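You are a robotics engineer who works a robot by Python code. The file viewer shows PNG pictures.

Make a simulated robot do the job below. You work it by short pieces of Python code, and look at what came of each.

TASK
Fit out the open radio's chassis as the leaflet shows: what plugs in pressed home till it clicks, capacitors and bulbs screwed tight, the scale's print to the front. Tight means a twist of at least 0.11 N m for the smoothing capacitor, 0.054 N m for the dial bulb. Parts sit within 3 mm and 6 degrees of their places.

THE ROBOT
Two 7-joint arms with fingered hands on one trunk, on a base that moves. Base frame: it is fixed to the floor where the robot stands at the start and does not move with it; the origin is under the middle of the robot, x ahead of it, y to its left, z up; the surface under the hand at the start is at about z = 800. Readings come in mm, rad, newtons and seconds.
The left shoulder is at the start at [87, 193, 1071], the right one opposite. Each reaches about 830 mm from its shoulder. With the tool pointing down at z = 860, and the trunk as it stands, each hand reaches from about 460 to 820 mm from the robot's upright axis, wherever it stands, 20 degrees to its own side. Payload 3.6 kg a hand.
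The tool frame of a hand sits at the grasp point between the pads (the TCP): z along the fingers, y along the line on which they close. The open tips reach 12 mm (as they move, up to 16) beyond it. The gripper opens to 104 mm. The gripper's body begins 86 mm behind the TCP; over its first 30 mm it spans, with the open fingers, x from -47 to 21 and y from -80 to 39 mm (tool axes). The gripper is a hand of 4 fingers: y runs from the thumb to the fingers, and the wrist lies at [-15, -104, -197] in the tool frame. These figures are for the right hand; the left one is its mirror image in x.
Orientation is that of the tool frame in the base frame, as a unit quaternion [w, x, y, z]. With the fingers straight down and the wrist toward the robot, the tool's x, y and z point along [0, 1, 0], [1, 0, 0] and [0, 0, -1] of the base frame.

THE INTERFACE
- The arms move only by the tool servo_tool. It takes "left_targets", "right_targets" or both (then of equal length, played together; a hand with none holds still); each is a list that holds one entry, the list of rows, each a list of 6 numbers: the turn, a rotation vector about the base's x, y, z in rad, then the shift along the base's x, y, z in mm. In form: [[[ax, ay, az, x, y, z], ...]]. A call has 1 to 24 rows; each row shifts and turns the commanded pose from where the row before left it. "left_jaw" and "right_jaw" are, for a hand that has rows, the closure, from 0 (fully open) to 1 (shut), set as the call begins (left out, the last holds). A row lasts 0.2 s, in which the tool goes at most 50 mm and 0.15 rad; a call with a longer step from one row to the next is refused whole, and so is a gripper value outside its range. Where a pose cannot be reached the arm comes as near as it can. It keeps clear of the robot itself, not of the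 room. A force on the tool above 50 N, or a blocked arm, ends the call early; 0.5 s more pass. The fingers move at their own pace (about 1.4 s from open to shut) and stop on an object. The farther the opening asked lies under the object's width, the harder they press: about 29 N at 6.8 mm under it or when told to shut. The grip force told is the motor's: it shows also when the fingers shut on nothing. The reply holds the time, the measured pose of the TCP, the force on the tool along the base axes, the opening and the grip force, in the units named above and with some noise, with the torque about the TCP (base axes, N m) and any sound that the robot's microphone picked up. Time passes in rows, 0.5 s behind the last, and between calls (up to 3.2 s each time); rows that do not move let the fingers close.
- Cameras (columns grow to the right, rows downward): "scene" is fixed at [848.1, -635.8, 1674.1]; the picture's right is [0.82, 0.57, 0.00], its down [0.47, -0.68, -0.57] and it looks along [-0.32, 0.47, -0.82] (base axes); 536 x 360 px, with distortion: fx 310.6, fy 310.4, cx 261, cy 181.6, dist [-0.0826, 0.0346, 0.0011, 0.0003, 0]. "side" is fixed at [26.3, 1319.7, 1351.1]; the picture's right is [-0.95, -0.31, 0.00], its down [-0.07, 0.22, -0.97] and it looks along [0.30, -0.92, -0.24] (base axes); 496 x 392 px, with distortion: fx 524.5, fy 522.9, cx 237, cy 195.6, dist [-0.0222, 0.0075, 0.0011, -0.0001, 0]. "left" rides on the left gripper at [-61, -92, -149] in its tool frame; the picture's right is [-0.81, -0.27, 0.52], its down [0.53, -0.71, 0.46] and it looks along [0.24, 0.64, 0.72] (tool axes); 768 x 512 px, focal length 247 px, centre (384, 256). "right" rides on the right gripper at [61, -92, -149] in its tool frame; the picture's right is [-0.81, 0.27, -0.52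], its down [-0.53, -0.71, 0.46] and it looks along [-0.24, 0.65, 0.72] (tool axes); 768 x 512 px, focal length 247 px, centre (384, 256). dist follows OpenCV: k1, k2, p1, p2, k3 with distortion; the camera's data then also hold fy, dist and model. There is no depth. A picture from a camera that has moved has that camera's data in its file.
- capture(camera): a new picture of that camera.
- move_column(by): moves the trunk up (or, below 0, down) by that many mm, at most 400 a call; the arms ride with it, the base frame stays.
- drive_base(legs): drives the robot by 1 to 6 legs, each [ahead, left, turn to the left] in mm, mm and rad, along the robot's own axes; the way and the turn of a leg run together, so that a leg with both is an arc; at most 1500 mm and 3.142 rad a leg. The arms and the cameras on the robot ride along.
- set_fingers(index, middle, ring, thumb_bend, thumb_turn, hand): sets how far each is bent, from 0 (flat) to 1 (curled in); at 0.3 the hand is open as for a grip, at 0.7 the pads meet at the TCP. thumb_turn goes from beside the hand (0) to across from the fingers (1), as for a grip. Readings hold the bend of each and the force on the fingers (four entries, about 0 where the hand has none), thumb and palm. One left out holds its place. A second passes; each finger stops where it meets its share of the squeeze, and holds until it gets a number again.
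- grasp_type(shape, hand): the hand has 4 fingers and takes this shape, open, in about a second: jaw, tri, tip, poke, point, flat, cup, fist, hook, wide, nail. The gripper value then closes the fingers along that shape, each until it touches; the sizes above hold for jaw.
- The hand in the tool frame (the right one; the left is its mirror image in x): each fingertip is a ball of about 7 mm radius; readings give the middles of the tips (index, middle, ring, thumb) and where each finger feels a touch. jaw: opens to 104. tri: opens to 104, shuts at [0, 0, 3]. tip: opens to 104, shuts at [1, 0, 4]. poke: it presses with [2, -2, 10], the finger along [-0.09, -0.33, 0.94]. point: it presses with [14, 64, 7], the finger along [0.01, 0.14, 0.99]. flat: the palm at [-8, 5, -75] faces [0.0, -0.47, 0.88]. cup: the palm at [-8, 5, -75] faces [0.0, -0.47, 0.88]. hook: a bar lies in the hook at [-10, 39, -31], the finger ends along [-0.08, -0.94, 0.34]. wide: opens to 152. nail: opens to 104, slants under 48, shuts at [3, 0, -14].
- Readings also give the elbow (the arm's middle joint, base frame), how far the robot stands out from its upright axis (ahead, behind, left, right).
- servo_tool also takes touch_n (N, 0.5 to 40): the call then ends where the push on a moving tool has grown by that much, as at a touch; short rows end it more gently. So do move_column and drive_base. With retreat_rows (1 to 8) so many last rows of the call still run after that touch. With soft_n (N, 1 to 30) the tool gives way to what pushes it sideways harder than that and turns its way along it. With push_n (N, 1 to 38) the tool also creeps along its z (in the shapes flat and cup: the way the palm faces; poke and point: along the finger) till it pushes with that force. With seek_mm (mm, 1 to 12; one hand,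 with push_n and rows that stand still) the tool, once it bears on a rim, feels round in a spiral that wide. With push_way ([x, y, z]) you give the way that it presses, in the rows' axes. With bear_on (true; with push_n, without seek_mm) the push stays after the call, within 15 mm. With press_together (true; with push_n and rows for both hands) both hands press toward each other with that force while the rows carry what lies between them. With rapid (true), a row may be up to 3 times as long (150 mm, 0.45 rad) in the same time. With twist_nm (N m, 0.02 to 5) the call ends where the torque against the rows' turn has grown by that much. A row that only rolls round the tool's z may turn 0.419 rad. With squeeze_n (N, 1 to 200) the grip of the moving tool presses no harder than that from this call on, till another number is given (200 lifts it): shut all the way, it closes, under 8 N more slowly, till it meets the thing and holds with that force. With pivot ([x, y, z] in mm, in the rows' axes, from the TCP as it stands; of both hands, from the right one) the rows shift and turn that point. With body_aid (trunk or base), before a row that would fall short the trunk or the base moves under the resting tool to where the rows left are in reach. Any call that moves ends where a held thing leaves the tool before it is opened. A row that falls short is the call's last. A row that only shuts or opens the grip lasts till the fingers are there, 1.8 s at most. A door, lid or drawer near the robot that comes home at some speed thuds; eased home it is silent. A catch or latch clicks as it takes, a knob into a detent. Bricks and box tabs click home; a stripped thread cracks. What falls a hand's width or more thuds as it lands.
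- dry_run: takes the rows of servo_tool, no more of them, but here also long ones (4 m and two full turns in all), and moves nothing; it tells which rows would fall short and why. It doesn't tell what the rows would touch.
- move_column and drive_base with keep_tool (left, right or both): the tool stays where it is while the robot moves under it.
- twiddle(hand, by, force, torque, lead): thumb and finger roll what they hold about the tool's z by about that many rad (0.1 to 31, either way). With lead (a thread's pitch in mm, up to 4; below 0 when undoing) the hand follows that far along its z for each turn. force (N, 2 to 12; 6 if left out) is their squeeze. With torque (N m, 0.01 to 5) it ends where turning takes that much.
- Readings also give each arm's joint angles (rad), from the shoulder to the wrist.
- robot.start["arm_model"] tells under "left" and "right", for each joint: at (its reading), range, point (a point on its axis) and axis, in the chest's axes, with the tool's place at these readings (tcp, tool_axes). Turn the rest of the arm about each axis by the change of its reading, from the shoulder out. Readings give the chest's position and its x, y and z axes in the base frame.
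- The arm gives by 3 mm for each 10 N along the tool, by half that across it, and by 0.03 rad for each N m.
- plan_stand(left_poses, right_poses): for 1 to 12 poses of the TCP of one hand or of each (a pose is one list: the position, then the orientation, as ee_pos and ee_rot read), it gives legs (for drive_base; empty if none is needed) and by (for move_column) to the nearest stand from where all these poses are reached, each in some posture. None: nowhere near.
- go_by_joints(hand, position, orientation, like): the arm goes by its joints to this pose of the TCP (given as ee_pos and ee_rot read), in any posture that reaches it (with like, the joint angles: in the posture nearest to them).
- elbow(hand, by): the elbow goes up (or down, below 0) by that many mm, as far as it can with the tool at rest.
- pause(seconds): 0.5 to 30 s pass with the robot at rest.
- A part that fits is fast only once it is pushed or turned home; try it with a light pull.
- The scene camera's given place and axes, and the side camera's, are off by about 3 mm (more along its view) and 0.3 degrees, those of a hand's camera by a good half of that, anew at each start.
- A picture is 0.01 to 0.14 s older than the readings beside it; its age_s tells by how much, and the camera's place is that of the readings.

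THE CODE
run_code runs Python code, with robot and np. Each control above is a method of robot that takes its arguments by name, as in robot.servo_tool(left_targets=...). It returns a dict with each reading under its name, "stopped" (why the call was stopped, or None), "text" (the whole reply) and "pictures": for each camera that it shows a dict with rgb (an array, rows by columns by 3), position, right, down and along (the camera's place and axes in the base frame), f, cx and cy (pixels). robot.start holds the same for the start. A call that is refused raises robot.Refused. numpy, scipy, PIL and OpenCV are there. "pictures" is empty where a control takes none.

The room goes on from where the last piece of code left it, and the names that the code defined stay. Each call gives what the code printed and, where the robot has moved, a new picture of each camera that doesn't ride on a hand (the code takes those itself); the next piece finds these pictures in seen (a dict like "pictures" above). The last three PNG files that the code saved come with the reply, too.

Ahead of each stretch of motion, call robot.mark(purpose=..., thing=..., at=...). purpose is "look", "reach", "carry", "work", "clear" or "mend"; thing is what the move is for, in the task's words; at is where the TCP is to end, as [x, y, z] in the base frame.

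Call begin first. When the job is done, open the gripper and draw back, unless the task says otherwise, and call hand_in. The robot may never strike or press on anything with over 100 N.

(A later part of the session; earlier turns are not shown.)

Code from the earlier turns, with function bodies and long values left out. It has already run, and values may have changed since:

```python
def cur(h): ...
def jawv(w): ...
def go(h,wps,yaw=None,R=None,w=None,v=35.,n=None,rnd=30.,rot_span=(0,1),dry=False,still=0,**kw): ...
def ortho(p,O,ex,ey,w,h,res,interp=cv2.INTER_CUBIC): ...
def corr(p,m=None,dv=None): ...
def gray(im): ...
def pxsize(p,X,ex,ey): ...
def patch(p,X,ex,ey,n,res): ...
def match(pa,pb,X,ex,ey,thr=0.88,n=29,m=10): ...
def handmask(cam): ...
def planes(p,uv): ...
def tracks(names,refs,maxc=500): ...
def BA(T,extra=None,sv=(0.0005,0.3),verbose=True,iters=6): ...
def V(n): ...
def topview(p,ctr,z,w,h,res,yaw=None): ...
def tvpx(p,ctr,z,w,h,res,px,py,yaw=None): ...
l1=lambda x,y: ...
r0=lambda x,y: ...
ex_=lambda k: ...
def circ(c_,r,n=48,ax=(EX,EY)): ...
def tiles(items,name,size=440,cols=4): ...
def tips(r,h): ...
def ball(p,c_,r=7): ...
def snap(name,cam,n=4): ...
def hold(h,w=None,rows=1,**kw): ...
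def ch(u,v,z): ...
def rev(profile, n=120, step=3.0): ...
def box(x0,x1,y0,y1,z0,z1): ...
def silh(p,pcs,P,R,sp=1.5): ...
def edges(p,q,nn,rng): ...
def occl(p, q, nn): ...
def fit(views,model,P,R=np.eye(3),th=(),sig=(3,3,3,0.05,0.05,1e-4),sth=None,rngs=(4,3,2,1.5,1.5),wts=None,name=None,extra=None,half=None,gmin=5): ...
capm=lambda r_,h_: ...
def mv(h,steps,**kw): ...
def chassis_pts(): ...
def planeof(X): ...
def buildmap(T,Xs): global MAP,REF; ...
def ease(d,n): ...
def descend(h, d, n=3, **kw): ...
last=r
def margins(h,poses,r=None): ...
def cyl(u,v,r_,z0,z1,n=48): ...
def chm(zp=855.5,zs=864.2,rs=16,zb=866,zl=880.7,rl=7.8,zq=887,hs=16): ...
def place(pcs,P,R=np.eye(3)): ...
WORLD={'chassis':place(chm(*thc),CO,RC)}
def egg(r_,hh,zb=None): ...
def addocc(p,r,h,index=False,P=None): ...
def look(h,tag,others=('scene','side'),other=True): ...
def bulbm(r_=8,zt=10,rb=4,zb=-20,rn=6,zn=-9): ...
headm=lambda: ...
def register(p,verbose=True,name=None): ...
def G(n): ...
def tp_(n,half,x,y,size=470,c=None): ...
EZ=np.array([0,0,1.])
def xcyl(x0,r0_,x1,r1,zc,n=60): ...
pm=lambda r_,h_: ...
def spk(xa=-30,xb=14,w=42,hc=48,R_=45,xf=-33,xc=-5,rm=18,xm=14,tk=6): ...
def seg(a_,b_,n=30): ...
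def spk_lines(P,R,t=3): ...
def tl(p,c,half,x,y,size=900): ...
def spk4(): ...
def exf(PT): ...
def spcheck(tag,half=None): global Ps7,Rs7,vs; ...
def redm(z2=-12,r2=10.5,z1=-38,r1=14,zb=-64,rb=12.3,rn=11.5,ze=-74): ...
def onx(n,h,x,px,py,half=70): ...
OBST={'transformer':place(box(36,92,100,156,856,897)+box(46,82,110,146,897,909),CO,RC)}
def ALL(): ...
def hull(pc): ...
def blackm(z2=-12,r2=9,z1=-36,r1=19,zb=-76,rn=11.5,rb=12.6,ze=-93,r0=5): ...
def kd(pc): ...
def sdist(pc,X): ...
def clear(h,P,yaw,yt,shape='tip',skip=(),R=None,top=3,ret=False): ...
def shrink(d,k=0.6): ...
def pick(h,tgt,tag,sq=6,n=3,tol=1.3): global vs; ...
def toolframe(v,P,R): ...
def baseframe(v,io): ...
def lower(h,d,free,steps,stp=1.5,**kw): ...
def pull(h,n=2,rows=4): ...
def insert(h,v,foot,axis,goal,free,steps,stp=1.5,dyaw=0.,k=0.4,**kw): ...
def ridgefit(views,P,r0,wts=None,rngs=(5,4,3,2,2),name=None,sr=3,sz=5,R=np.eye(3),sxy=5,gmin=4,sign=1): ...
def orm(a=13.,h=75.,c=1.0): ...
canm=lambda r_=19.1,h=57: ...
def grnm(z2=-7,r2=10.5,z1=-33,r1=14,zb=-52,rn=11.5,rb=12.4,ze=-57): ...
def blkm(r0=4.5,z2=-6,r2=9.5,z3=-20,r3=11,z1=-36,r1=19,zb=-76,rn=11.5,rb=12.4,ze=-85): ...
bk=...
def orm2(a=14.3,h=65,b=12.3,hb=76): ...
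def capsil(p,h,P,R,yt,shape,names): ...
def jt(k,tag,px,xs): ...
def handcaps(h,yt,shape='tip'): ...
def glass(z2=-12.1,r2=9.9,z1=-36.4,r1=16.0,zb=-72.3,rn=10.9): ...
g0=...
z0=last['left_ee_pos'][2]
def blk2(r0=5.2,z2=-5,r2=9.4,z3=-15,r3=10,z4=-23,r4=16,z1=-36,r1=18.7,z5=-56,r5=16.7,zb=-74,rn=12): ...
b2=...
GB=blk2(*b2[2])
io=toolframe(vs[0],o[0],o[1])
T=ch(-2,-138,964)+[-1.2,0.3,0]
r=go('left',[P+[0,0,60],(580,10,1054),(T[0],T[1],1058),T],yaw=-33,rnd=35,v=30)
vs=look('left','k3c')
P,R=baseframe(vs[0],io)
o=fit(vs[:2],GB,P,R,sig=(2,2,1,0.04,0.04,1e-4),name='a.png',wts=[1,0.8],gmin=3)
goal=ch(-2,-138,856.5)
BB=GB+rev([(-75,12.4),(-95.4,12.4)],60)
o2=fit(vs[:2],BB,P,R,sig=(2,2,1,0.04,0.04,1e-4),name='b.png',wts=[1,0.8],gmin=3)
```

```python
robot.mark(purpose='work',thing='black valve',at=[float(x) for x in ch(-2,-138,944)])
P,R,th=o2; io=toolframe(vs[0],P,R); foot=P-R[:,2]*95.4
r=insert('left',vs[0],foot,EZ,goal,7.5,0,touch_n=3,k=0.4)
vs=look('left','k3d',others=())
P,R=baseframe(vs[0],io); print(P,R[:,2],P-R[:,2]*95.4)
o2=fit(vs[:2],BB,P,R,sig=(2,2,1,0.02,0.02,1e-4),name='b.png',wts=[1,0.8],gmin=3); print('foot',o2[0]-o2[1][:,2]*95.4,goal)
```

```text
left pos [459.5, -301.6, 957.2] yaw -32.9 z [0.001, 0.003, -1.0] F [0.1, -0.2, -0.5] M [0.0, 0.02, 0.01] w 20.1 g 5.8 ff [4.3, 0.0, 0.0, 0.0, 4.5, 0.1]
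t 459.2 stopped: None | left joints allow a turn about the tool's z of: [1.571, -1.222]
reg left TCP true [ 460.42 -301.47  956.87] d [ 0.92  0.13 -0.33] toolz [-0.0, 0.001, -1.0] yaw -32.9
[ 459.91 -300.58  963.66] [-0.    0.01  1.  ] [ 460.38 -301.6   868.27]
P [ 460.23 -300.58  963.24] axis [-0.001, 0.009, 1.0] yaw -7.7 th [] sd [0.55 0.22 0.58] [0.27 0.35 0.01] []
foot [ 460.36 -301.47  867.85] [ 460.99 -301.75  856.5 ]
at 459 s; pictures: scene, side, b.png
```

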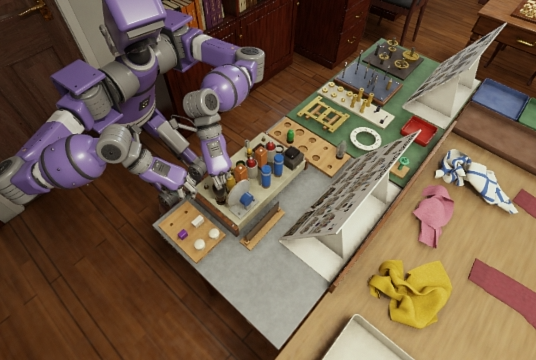

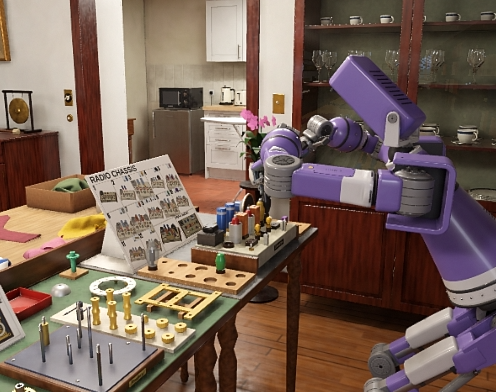

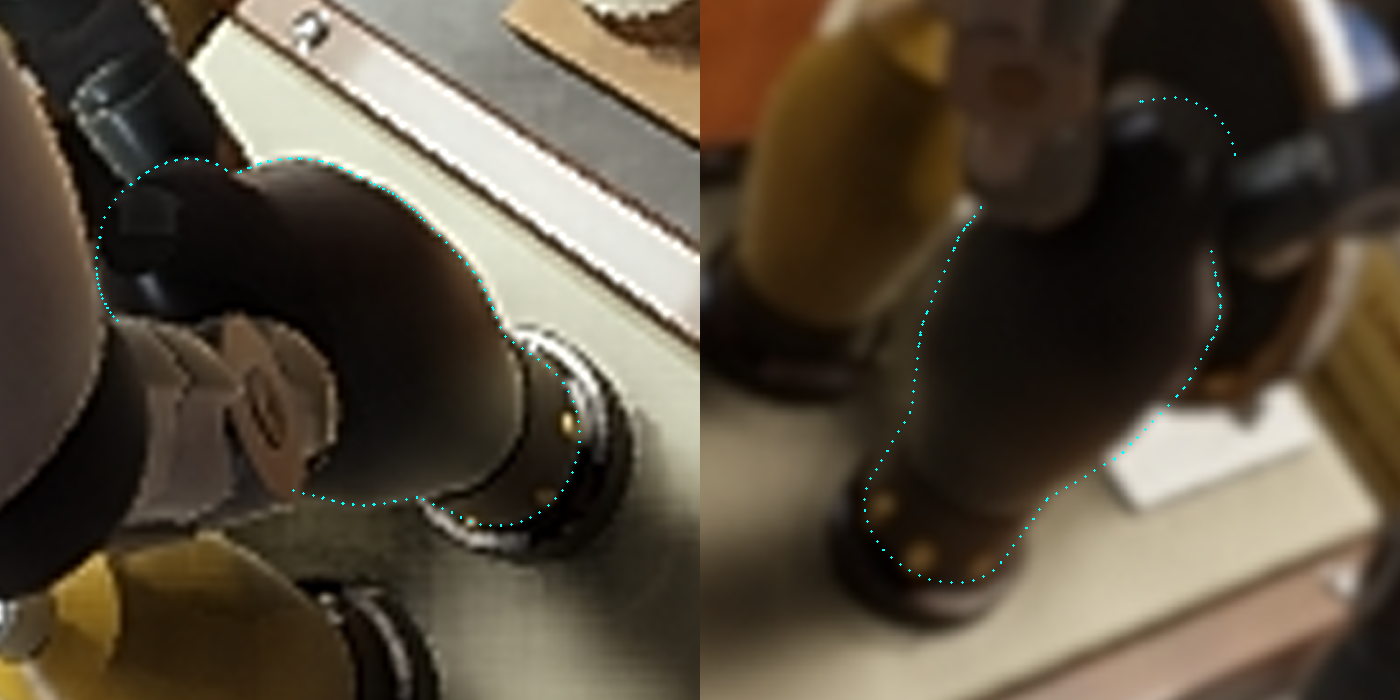

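```python
z0=last['left_ee_pos'][2]
r=mv('left',[(0.3,-0.15,-1.5)]+[(0,0,-1.5)]*10,touch_n=3.5)
print('sank',z0-r['left_ee_pos'][2])
vs=look('left','k3e',others=())
P,R=baseframe(vs[0],io)
o=fit(vs[:2],GB,P,R,sig=(2,2,1,0.04,0.04,1e-4),name='a.png',wts=[1,0.8],gmin=3)
print('foot',o[0]-o[1][:,2]*95.4,goal)
cl=fit([G('r2ah'),G('r2b2h'),G('k3ah')],GB,(671,102,900.7),sig=(3,3,0.3,0.003,0.003,1e-4),name='b.png',gmin=2)
```

```text
left pos [460.1, -303.0, 945.5] yaw -32.9 z [0.001, 0.003, -1.0] F [-0.2, -0.8, 0.4] M [0.01, 0.02, 0.01] w 20.2 g 6.4 ff [4.7, 0.0, 0.0, 0.1, 4.5, 0.0]
t 462.0 stopped: stopped in row 11 (left hand): the force on the tool changed by as much as was asked; the commanded pose now lies on the row's line, as far along as the tool got | left joints allow a turn about the tool's z of: [1.571, -1.222] / heard: snap / stopped in row 11 (left hand): the force on the tool changed by as much as was asked; the commanded pose now lies on the row's line, as far along as the tool got
sank 11.700000000000045
reg left TCP true [ 460.78 -302.84  944.71] d [ 0.68  0.16 -0.79] toolz [0.0, -0.001, -1.0] yaw -33.0
P [ 460.37 -302.14  951.64] axis [0.0, -0.002, 1.0] yaw -7.8 th [] sd [0.72 0.23 0.71] [0.33 0.51 0.01] []
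foot [ 460.36 -301.93  856.24] [ 460.99 -301.75  856.5 ]
P [670.71 101.17 900.68] axis [-0.0, -0.0, 1.0] yaw -0.0 th [] sd [0.35 0.22 0.29] [0.16 0.17 0.01] []
at 462 s; pictures: scene, side, a.png, b.png
```

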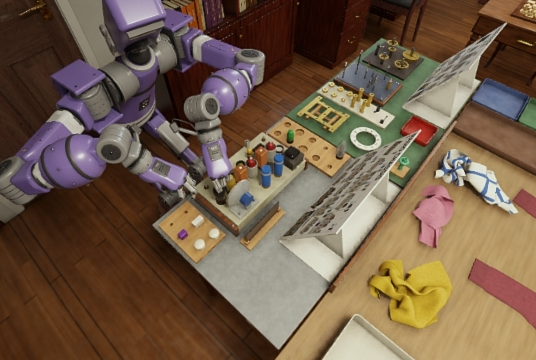

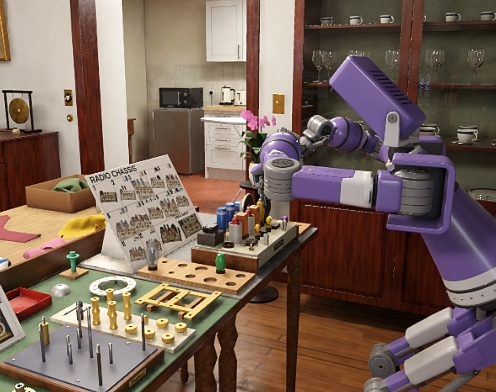

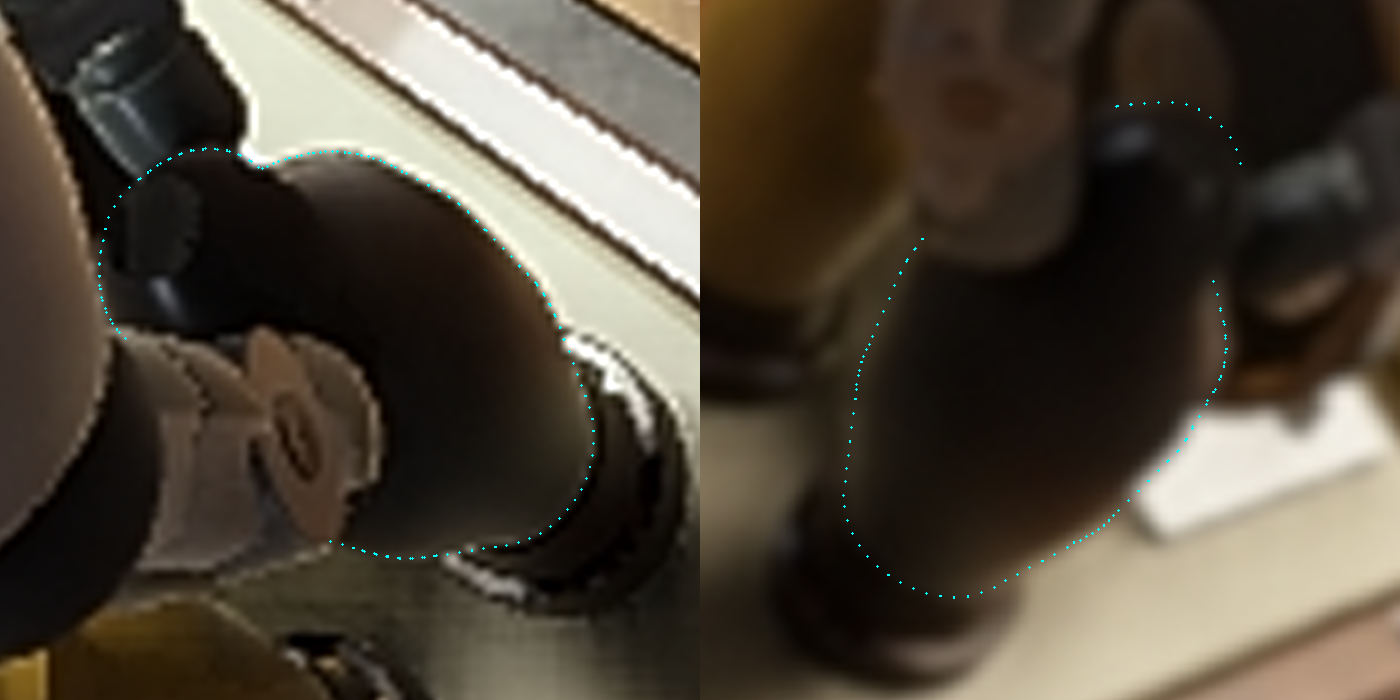

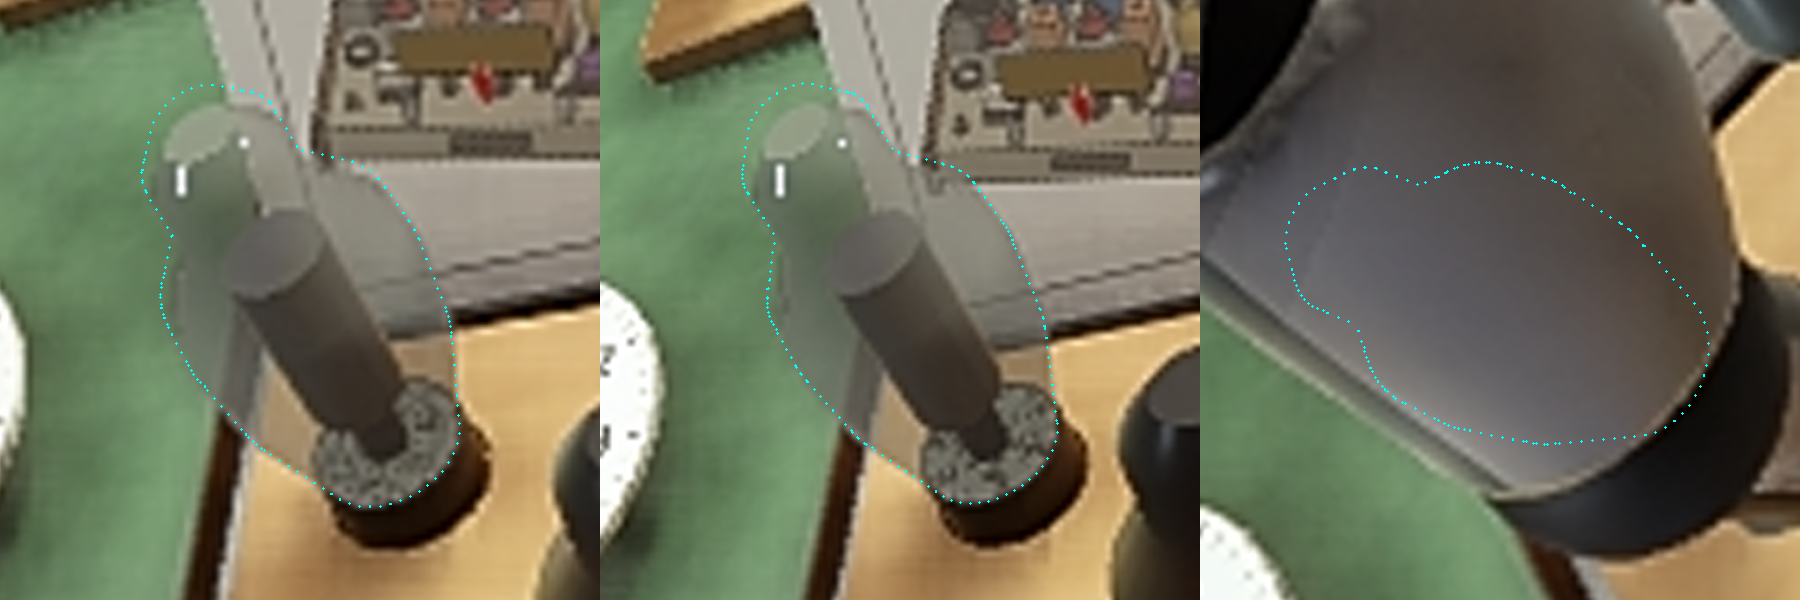

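```python
z0=last['left_ee_pos'][2]; r=pull('left',n=1.5)
assert r['left_ee_pos'][2]-z0<3 and r['left_ft_force'][2]<-0.8
WORLD['blkP']=place(GB+rev([(-75,12.4),(-88,12.4)],60),ch(-2,-138,951.7))
robot.mark(purpose='clear',thing='black valve',at=[460,-302,990])
r=hold('left',w=31)
robot.mark(purpose='reach',thing='clear valve',at=[671,101,888])
P,_=cur('left')
r=go('left',[P+[0,0,50],(670,100.5,990),(670,100.5,913)],yaw=-18,rnd=28,v=36,rot_span=(0.15,0.85))
vs=look('left','c3a',others=('scene',),other=False)
th0=b2[2].copy(); th0[[3,5,7,9,11]]*=0.94; th0[[2,4,6,8,10]]*=0.95
c2=fit([vs[0],G('r2ah'),G('r2b2h'),vs[1]],blk2,(671.3,101.3,896),th=th0,sth=(0.7,1,1,2,1,2,1.5,3,1,3,1,3,0.5),sig=(1.5,1.5,3,0.004,0.004,1e-4),name='a.png',wts=[1,1,1,0.5],gmin=2)
print(c2[0]-vs[0]['tcp'])
```

```text
left pos [460.0, -303.7, 946.3] yaw -32.9 z [0.001, 0.003, -1.0] F [0.4, -0.4, -1.2] M [0.03, 0.0, 0.04] w 19.6 g 5.9 ff [3.6, 0.1, 0.0, 0.0, 3.8, 0.0]
t 463.1 stopped: None | left joints allow a turn about the tool's z of: [1.571, -1.222]
rose 0.8 mm, force z -1.2
left pos [460.0, -303.7, 946.7] yaw -32.9 z [0.001, 0.003, -1.0] F [0.1, -0.3, -0.3] M [-0.01, 0.02, -0.01] w 31.9 g 0.1 ff [0.1, 0.0, 0.0, 0.0, 0.0, 0.1]
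t 464.6 stopped: None | left joints allow a turn about the tool's z of: [1.571, -1.222]
left pos [670.0, 100.9, 912.9] yaw -18.1 z [0.001, -0.004, -1.0] F [0.8, 0.4, -0.3] M [-0.02, 0.01, 0.03] w 31.9 g 0.0 ff [0.0, 0.0, 0.1, 0.0, 0.0, 0.0]
t 469.2 stopped: None | left joints allow a turn about the tool's z of: [0.175, -1.396]
reg left TCP true [670.   101.74 913.9 ] d [0.   0.84 1.  ] toolz [0.002, -0.006, -1.0] yaw -18.1
P [670.85 101.23 897.12] axis [0.001, -0.0, 1.0] yaw 0.0 th [  5.55  -5.27   9.94 -14.85  10.25 -26.31  17.68 -35.09  18.89 -50.2   17.75 -71.29  11.97] sd [0.4  0.21 0.59] [0.18 0.21 0.01] [0.56 0.62 0.26 1.36 0.63 0.96 0.35 1.31 0.17 1.3  0.26 0.74 0.32]
[  0.85  -0.51 -16.78]
at 469 s; pictures: scene, side, a.png
```

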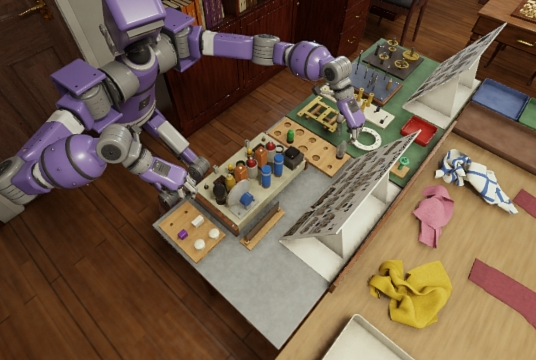

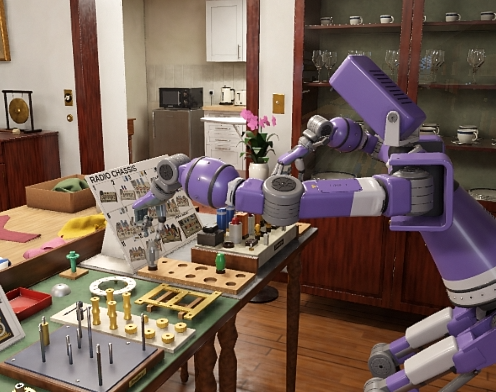

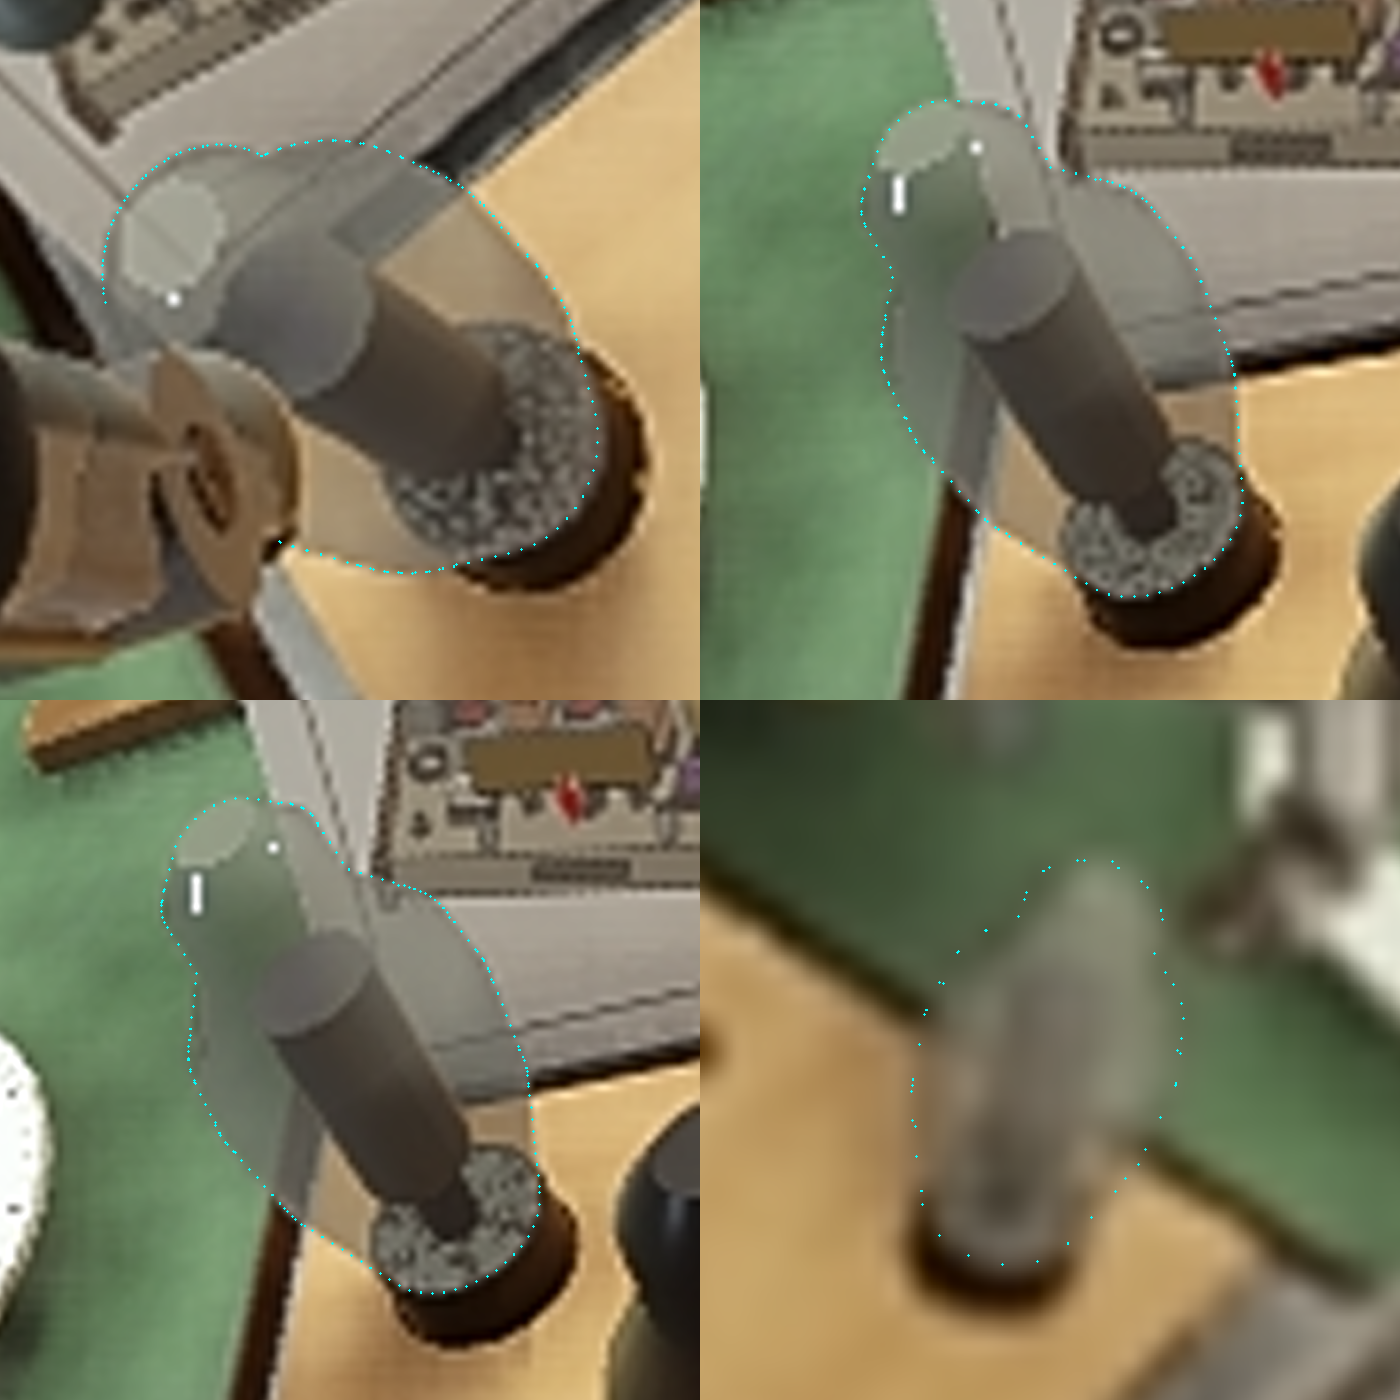

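```python
GC=blk2(*c2[2]); CB=GC+rev([(-71.3,12.4),(-91.7,12.4)],60)
r=pick('left',(671.0,101.2,889.0),'c3b',sq=6,tol=1.6)
o=fit([vs[0]],GC,c2[0],np.eye(3),sig=(1.5,1.5,0.3,0.03,0.03,1e-4),name='a.png',gmin=2)
io=toolframe(vs[0],o[0],o[1]); print(io[0])
assert 17<r['left_width']<23 and o[1][2,2]>0.997
del OBST['clr']
robot.mark(purpose='carry',thing='clear valve',at=[float(x) for x in ch(-2,138,941)])
P,_=cur('left'); T=ch(-2,138,961)+[-1,-0.3,0]
r=go('left',[P+[0,0,55],(630,90,1012),(T[0],T[1]+3,1016),T],yaw=-18,rnd=35,v=26)
vs=look('left','c3c')
P,R=baseframe(vs[0],io); print(P,R[:,2],P-R[:,2]*91.7)
goal=ch(-2,138,856.5)
o2=fit(vs[:3],CB,P,R,sig=(2,2,1,0.03,0.03,1e-4),name='b.png',wts=[1,0.6,0.3],gmin=3); print('foot',o2[0]-o2[1][:,2]*91.7,goal)
```

```text
left pos [669.9, 101.0, 889.7] yaw -18.1 z [0.002, -0.006, -1.0] F [-0.4, -0.2, 0.5] M [-0.03, -0.02, -0.01] w 31.9 g 0.2 ff [0.1, 0.0, 0.0, 0.0, 0.0, 0.0]
t 470.4 stopped: None | left joints allow a turn about the tool's z of: [0.175, -1.396]
reg left TCP true [670.4  101.93 888.52] d [ 0.5   0.93 -1.18] toolz [0.003, -0.005, -1.0] yaw -18.0
left over [ 0.6  -0.73  0.48]
left pos [669.9, 100.8, 890.1] yaw -18.1 z [0.001, -0.004, -1.0] F [-0.1, -0.9, -0.8] M [0.01, 0.0, 0.03] w 23.4 g 5.8 ff [4.4, 0.0, 0.1, 0.1, 4.6, 0.0]
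t 471.7 stopped: None | left joints allow a turn about the tool's z of: [0.175, -1.396]
[[0.2, 16.3, 3.3], [9.2, -4.5, -52.5], [25.1, -6.5, -59.3], [-0.5, -18.7, 2.7]]
reg left TCP true [670.5  101.69 889.06] d [ 0.6   0.89 -1.04] toolz [0.003, -0.006, -1.0] yaw -18.0
P [669.31 101.83 897.04] axis [-0.013, 0.006, 1.0] yaw 0.0 th [] sd [0.39 0.24 0.29] [0.32 0.38 0.01] []
[-0.27 -1.14 -7.99]
Traceback (most recent call last):
  File "code131", line 5, in <module>
    assert 17<r['left_width']<23 and o[1][2,2]>0.997
           ^^^^^^^^^^^^^^^^^^^^^^^^^^^^^^^^^^^^^^^^^
AssertionError
at 472 s; pictures: scene, side, a.png
```

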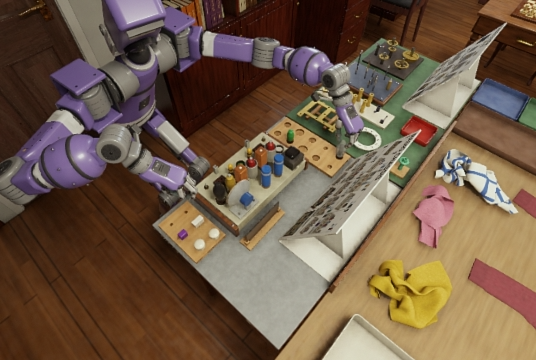

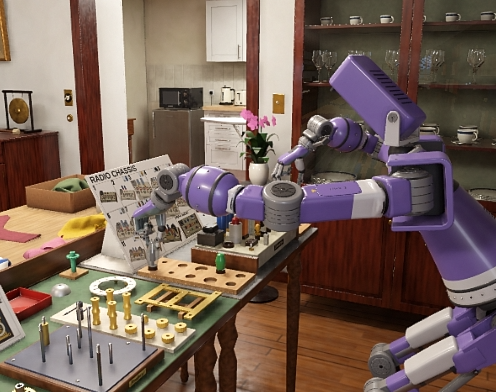

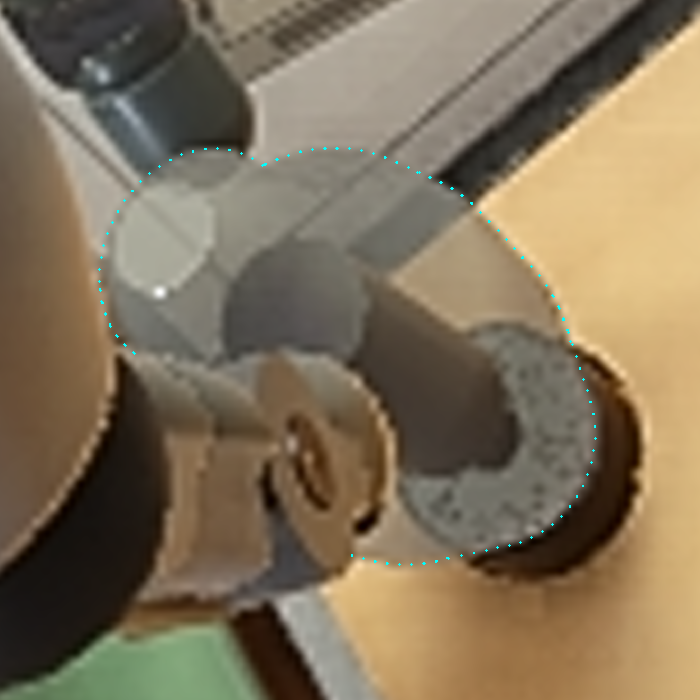

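```python
del OBST['clr']
robot.mark(purpose='carry',thing='clear valve',at=[float(x) for x in ch(-2,138,941)])
P,_=cur('left'); T=ch(-2,138,961)+[-1,-0.3,0]
r=go('left',[P+[0,0,55],(630,90,1012),(T[0],T[1]+3,1016),T],yaw=-18,rnd=35,v=24)
vs=look('left','c3c')
P,R=baseframe(vs[0],io); print(P,R[:,2],P-R[:,2]*91.7)
goal=ch(-2,138,856.5)
o2=fit(vs[:3],CB,P,R,sig=(2,2,1,0.03,0.03,1e-4),name='b.png',wts=[1,0.6,0.3],gmin=3); print('foot',o2[0]-o2[1][:,2]*91.7,goal)
```

```text
left pos [493.1, -29.1, 959.4] yaw -18.0 z [-0.003, 0.0, -1.0] F [-0.9, 0.5, -0.4] M [0.01, 0.01, 0.0] w 23.5 g 5.9 ff [4.0, 0.0, 0.1, 0.0, 4.2, 0.0]
t 476.0 stopped: None | left joints allow a turn about the tool's z of: [2.094, -2.793]
reg left TCP true [494.19 -27.18 959.05] d [ 1.09  1.92 -0.35] toolz [-0.002, -0.002, -1.0] yaw -18.0
[493.04 -27.07 967.03] [-0.01  0.    1.  ] [493.66 -27.28 875.34]
P [492.59 -27.26 967.39] axis [-0.013, 0.004, 1.0] yaw -0.0 th [] sd [0.46 0.21 0.52] [0.27 0.32 0.01] []
foot [493.76 -27.62 875.69] [494.47 -27.79 856.5 ]
at 476 s; pictures: scene, side, b.png
```

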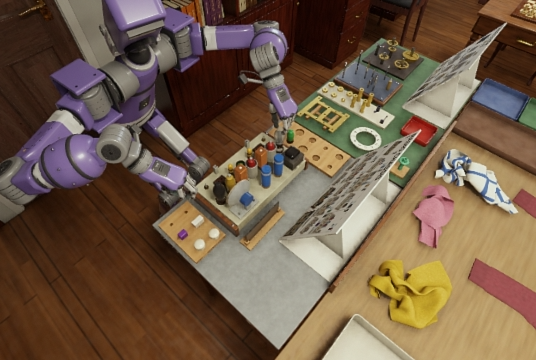

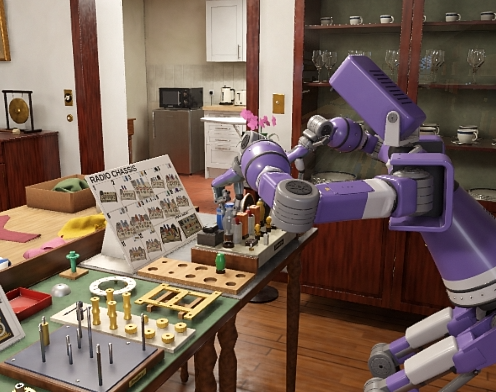

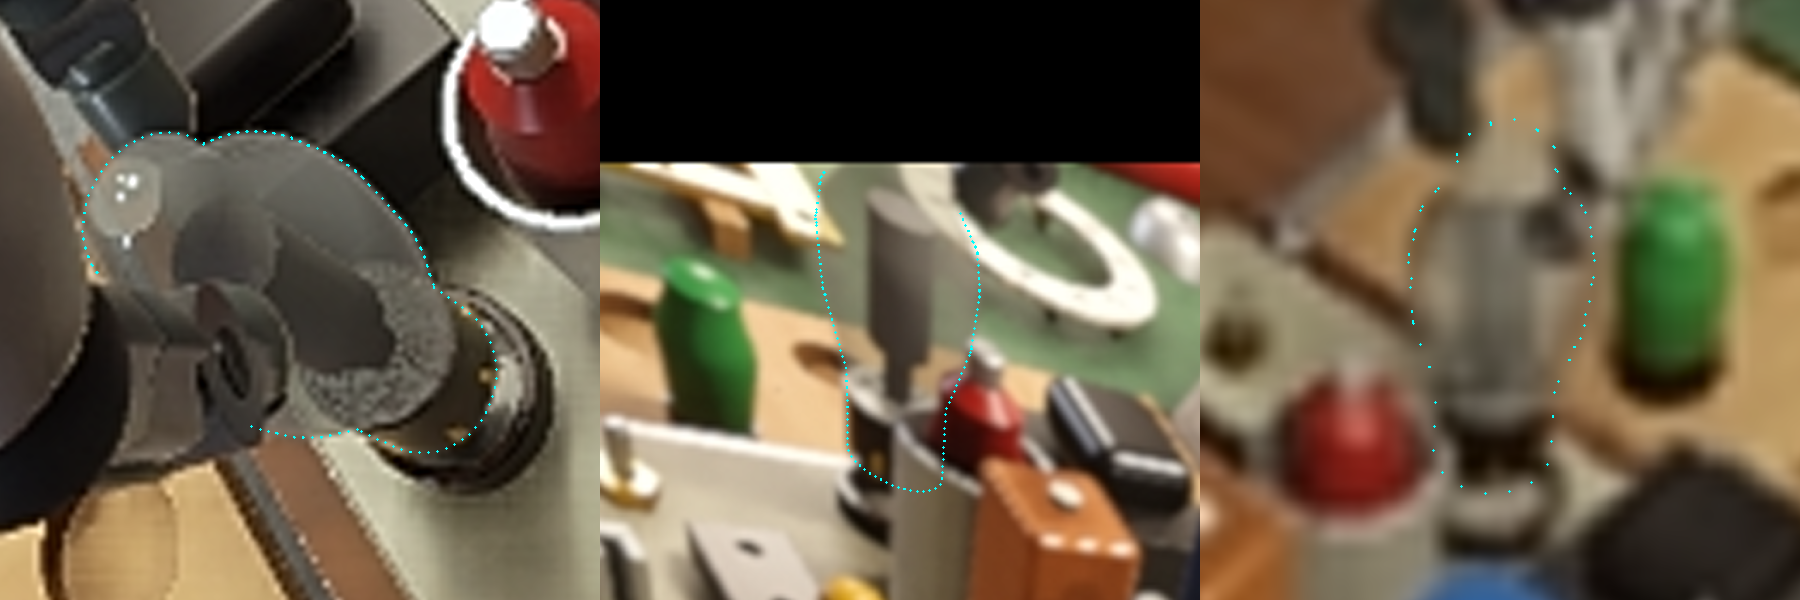

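```python
robot.mark(purpose='work',thing='clear valve',at=[float(x) for x in ch(-2,138,940)])
P,R,th=o2; io=toolframe(vs[0],P,R); foot=P-R[:,2]*91.7; z0=last['left_ee_pos'][2]
r=insert('left',vs[0],foot,EZ,goal,8,11,touch_n=3.5,k=0.25)
print('sank',z0-r['left_ee_pos'][2])
vs=look('left','c3d',others=())
P,R=baseframe(vs[0],io)
o=fit(vs[:2],GC,P,R,sig=(2,2,1,0.03,0.03,1e-4),name='a.png',wts=[1,0.6],gmin=3)
print('foot',o[0]-o[1][:,2]*91.7,goal)
```

```text
left pos [494.0, -28.3, 940.1] yaw -18.0 z [-0.003, 0.0, -1.0] F [0.8, -0.8, -0.9] M [0.01, 0.01, 0.0] w 24.3 g 5.6 ff [4.7, 0.0, 0.0, 0.0, 3.7, 0.0]
t 479.2 stopped: stopped in row 14 (left hand): the force on the tool changed by as much as was asked; the commanded pose now lies on the row's line, as far along as the tool got | left joints allow a turn about the tool's z of: [2.269, -2.793] / heard: snap / stopped in row 14 (left hand): the force on the tool changed by as much as was asked; the commanded pose now lies on the row's line, as far along as the tool got
sank 19.299999999999955
reg left TCP true [494.96 -27.15 939.53] d [ 0.96  1.15 -0.57] toolz [-0.002, -0.002, -1.0] yaw -18.1
P [493.95 -27.79 947.92] axis [0.003, 0.008, 1.0] yaw -0.0 th [] sd [0.55 0.24 0.59] [0.34 0.41 0.01] []
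foot [493.68 -28.57 856.22] [494.47 -27.79 856.5 ]
at 479 s; pictures: scene, side, a.png
```

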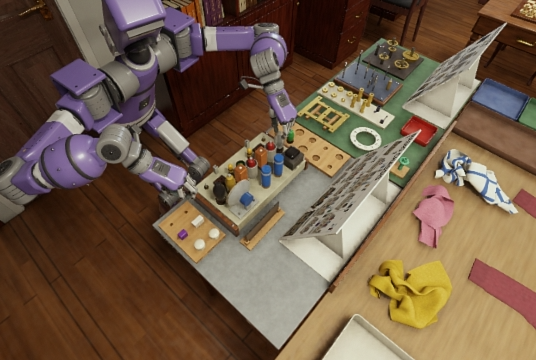

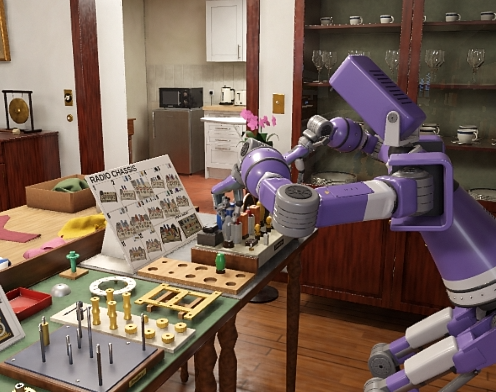

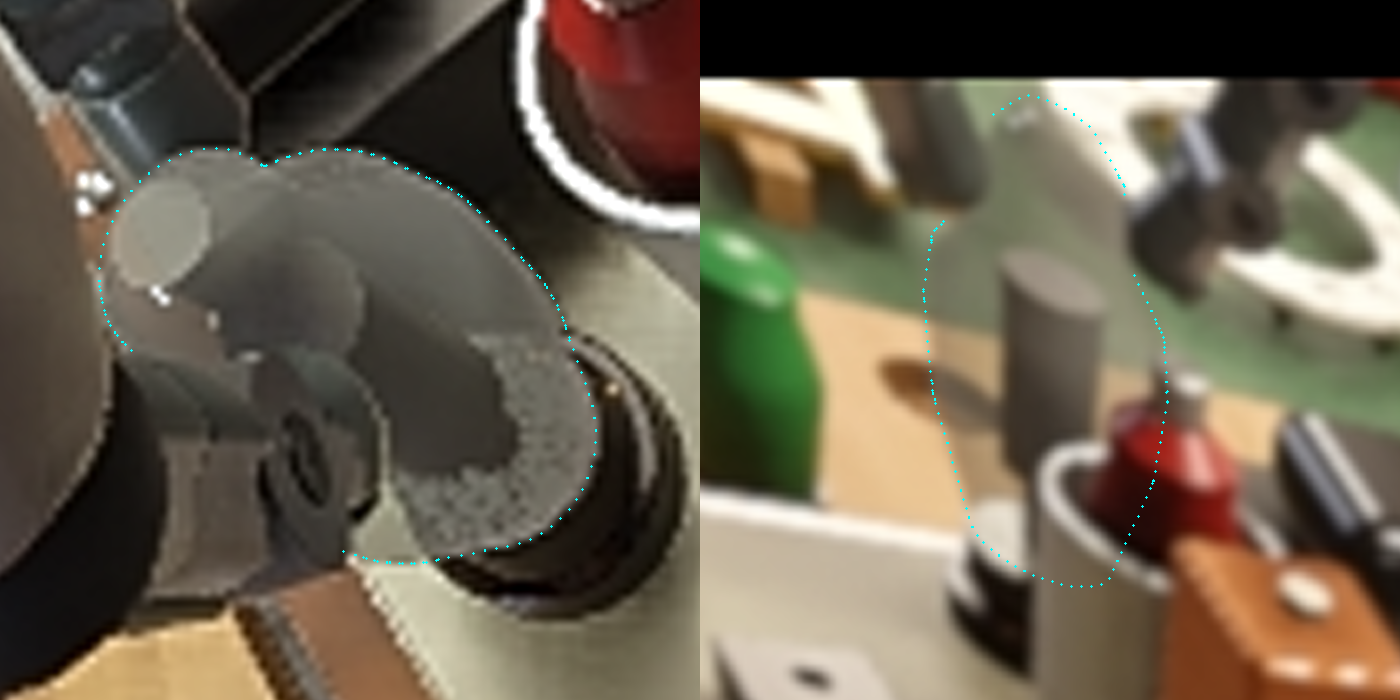

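```python
z0=last['left_ee_pos'][2]; r=pull('left',n=1.5)
WORLD['clrP']=place(GC+rev([(-71.3,12.4),(-84,12.4)],60),ch(-2,138,948.0))
def grn2(z2=-3,r2=9.7,z1=-20,r1=13.8,zb=-44,rn=11.8):
    return rev([(0,1),(z2*0.15,r2*0.42),(z2*0.5,r2*0.75),(z2,r2)],40)+rev([(z2,r2),((z1+z2)/2,(r1+r2)/2+0.35),(z1,r1),((z1+zb)/2,(r1+rn)/2+0.3),(zb,rn)],60)
g2=fit([G('o0h'),G('r2ah'),G('o2ah'),G('o1ah'),G('y1ah'),G('c3do')],grn2,(485.6,63.5,869),th=(-3,9.7,-20,13.8,-44,11.8),sth=(1.5,1,3,1,3,0.5),sig=(2,2,3,0.003,0.003,1e-4),name='a.png',wts=[1,1,0.5,1,1,0.5])
zt=g2[0][2]+51.0; print('placed top',zt)
for yaw in(30,15,-7,-20,-35,-50,-65,-80,-97,-110): clear('left',ch(-52,0,zt-7),yaw,21.5,'tip')
margins('left',[tuple(ch(-52,0,z).round())+(y,) for y in (-50,-70,-85) for z in (990,913)]+[(486,63,862,-50),(486,63,862,-70)])
```

```text
left pos [494.1, -28.6, 943.1] yaw -18.0 z [-0.003, 0.0, -1.0] F [-0.7, -0.3, -0.9] M [0.0, 0.0, 0.0] w 21.8 g 6.4 ff [3.2, 0.1, 0.0, 0.0, 3.3, 0.0]
t 480.1 stopped: None | left joints allow a turn about the tool's z of: [2.269, -2.793]
rose 3.0 mm, force z -0.9
P [485.55  64.22 868.71] axis [-0.001, 0.002, 1.0] yaw 0.0 th [ -2.45   9.66 -21.62  13.68 -43.51  11.78] sd [0.08 0.07 0.98] [0.15 0.15 0.01] [1.02 0.15 1.1  0.07 1.1  0.16]
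placed top 919.7124190629058
  yaw 30 yt 21.5 [(6.1, 'orL', 'index'), (6.6, 'can2', 'index'), (11.1, 'red2', 'index')]
  yaw 15 yt 21.5 [(1.1, 'can2', 'index'), (3.4, 'red2', 'index'), (10.7, 'orL', 'middle')]
  yaw -7 yt 21.5 [(-2.0, 'can2', 'index'), (-1.3, 'red2', 'index'), (8.8, 'orL', 'ring')]
  yaw -20 yt 21.5 [(-0.9, 'can2', 'index'), (1.9, 'red2', 'index'), (10.5, 'orL', 'ring')]
  yaw -35 yt 21.5 [(3.2, 'can2', 'index'), (4.3, 'red2', 'ring'), (6.3, 'orR', 'index')]
  yaw -50 yt 21.5 [(1.0, 'red2', 'ring'), (5.2, 'orR', 'index'), (9.3, 'can2', 'index')]
  yaw -65 yt 21.5 [(4.5, 'red2', 'ring'), (10.8, 'orR', 'middle'), (16.1, 'can2', 'index')]
  yaw -80 yt 21.5 [(9.6, 'red2', 'ring'), (10.4, 'orR', 'ring'), (12.8, 'bulb1', 'thumb')]
  yaw -97 yt 21.5 [(9.1, 'orR', 'ring'), (10.9, 'bulb2', 'index'), (11.1, 'bulb1', 'thumb')]
  yaw -110 yt 21.5 [(12.0, 'bulb2', 'index'), (12.1, 'bulb1', 'thumb'), (12.7, 'orR', 'ring')]
(np.float64(428.0), np.float64(-159.0), np.float64(990.0), -50) err 0 margin 0.62 [ 2.31  0.6  -1.35  1.9   1.49 -1.23  0.48]
(np.float64(428.0), np.float64(-159.0), np.float64(913.0), -50) err 0 margin 0.55 [ 2.11  0.62 -1.37  1.96  1.29 -1.17  0.51]
(np.float64(428.0), np.float64(-159.0), np.float64(990.0), -70) err 0 margin 0.71 [ 2.17  0.56 -1.19  1.77  1.65 -1.3   0.  ]
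(np.float64(428.0), np.float64(-159.0), np.float64(913.0), -70) err 0 margin 0.68 [ 2.05  0.61 -1.29  1.84  1.54 -1.16 -0.01]
(np.float64(428.0), np.float64(-159.0), np.float64(990.0), -85) err 0 margin 0.72 [ 2.22  0.54 -1.26  1.65  1.86 -1.29 -0.35]
(np.float64(428.0), np.float64(-159.0), np.float64(913.0), -85) err 0 margin 0.80 [ 2.09  0.58 -1.34  1.72  1.77 -1.16 -0.38]
(486, 63, 862, -50) err 0 margin 0.79 [ 1.93  1.06 -1.28  1.73  1.63 -1.04 -0.26]
(486, 63, 862, -70) err 0 margin 0.85 [ 1.99  0.99 -1.34  1.54  1.9  -1.15 -0.76]
at 480 s; pictures: scene, side, a.png
```

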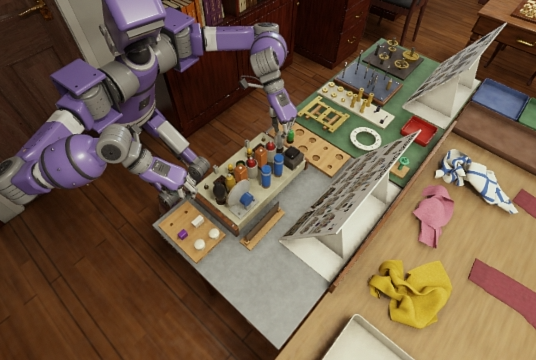

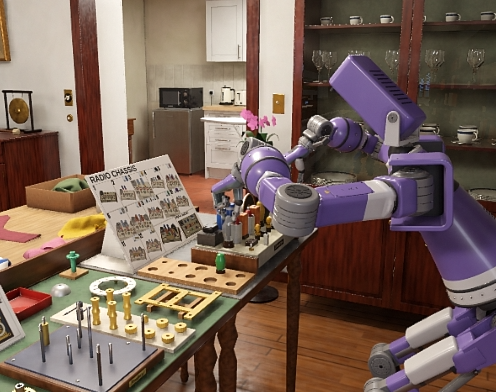

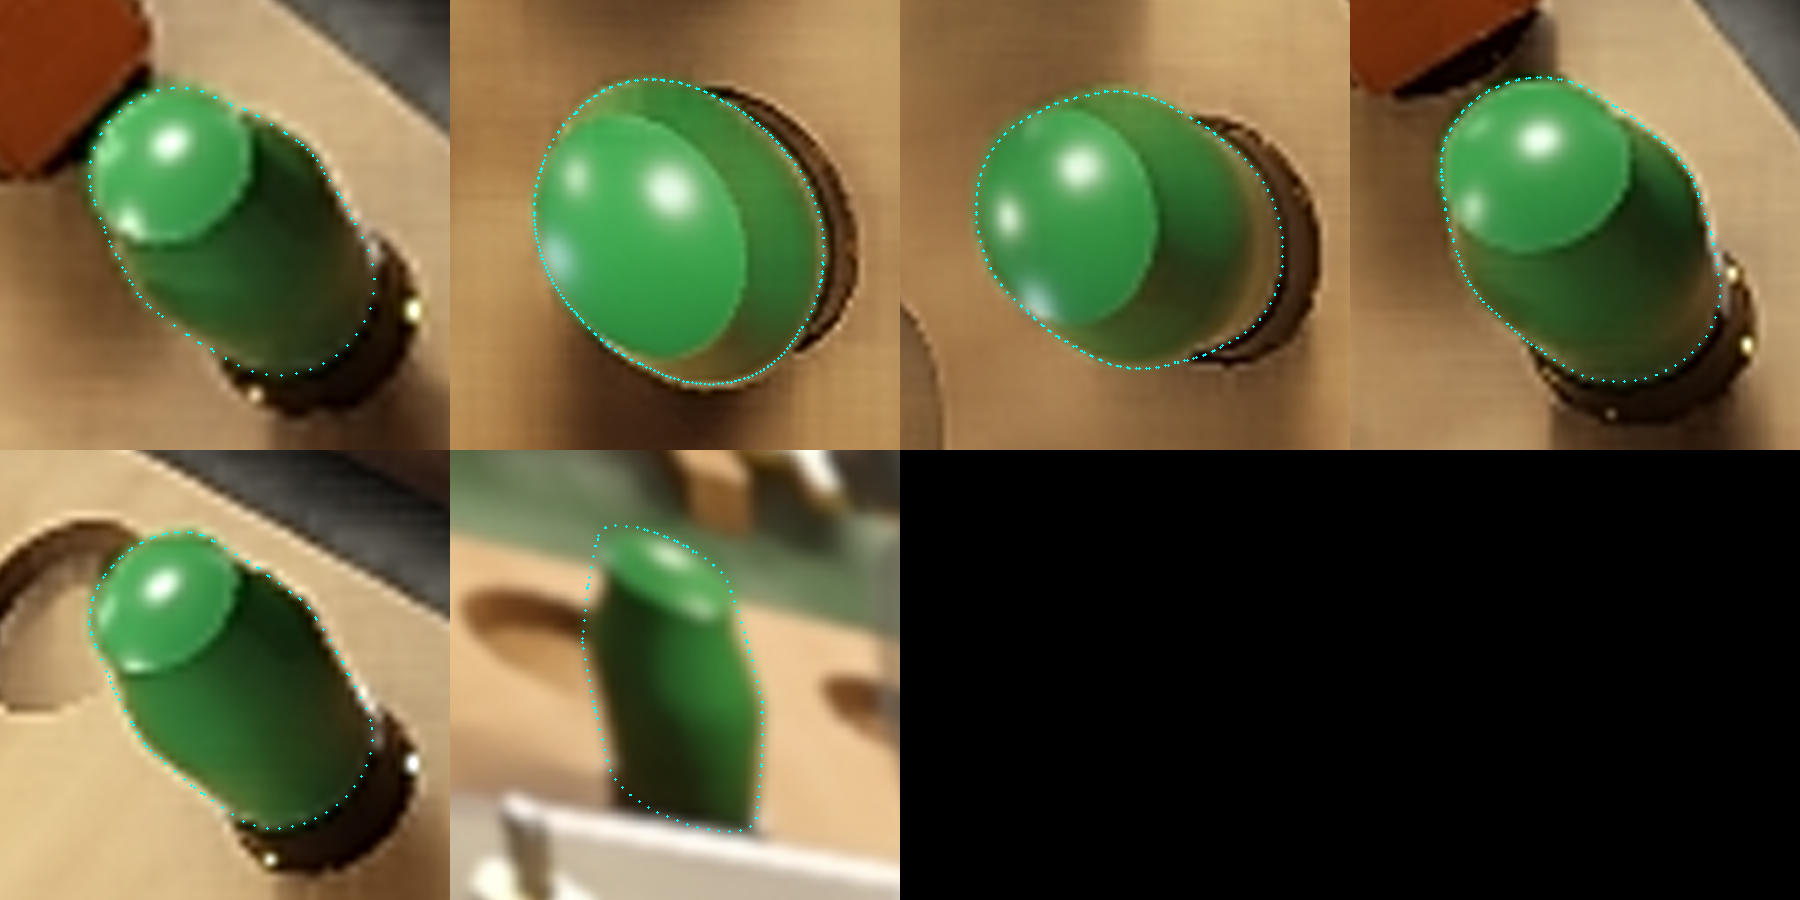

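```python
vs=look('left','c3e',others=())
o=fit(vs[:2],GC,o[0],o[1],sig=(2,2,2,0.03,0.03,1e-4),name='a.png',wts=[1,0.6],gmin=3)
print('foot',o[0]-o[1][:,2]*91.7,goal)
for yaw in(-60,-80): clear('left',(485.6,64.2,860),yaw,24,'tip',skip=('grn',))
for z in (910,912): clear('left',ch(-52,0,z),-82,22,'tip')
```

```text
reg left TCP true [495.18 -27.05 942.48] d [ 1.08  1.55 -0.62] toolz [-0.002, -0.002, -1.0] yaw -18.0
P [494.49 -27.76 947.29] axis [0.007, 0.008, 1.0] yaw -0.0 th [] sd [0.52 0.24 0.57] [0.34 0.37 0.01] []
foot [493.83 -28.47 855.59] [494.47 -27.79 856.5 ]
  yaw -60 yt 24 [(27.9, 'clrP', 'index'), (37.1, 'chassis', 'index'), (42.6, 'transformer', 'index')]
  yaw -80 yt 24 [(24.7, 'clrP', 'index'), (33.4, 'chassis', 'index'), (46.4, 'transformer', 'ring')]
  yaw -82 yt 22 [(7.8, 'orR', 'ring'), (8.9, 'red2', 'ring'), (10.6, 'bulb2', 'index')]
  yaw -82 yt 22 [(9.3, 'orR', 'ring'), (9.8, 'red2', 'ring'), (11.7, 'bulb1', 'thumb')]
at 480 s; pictures: a.png
```

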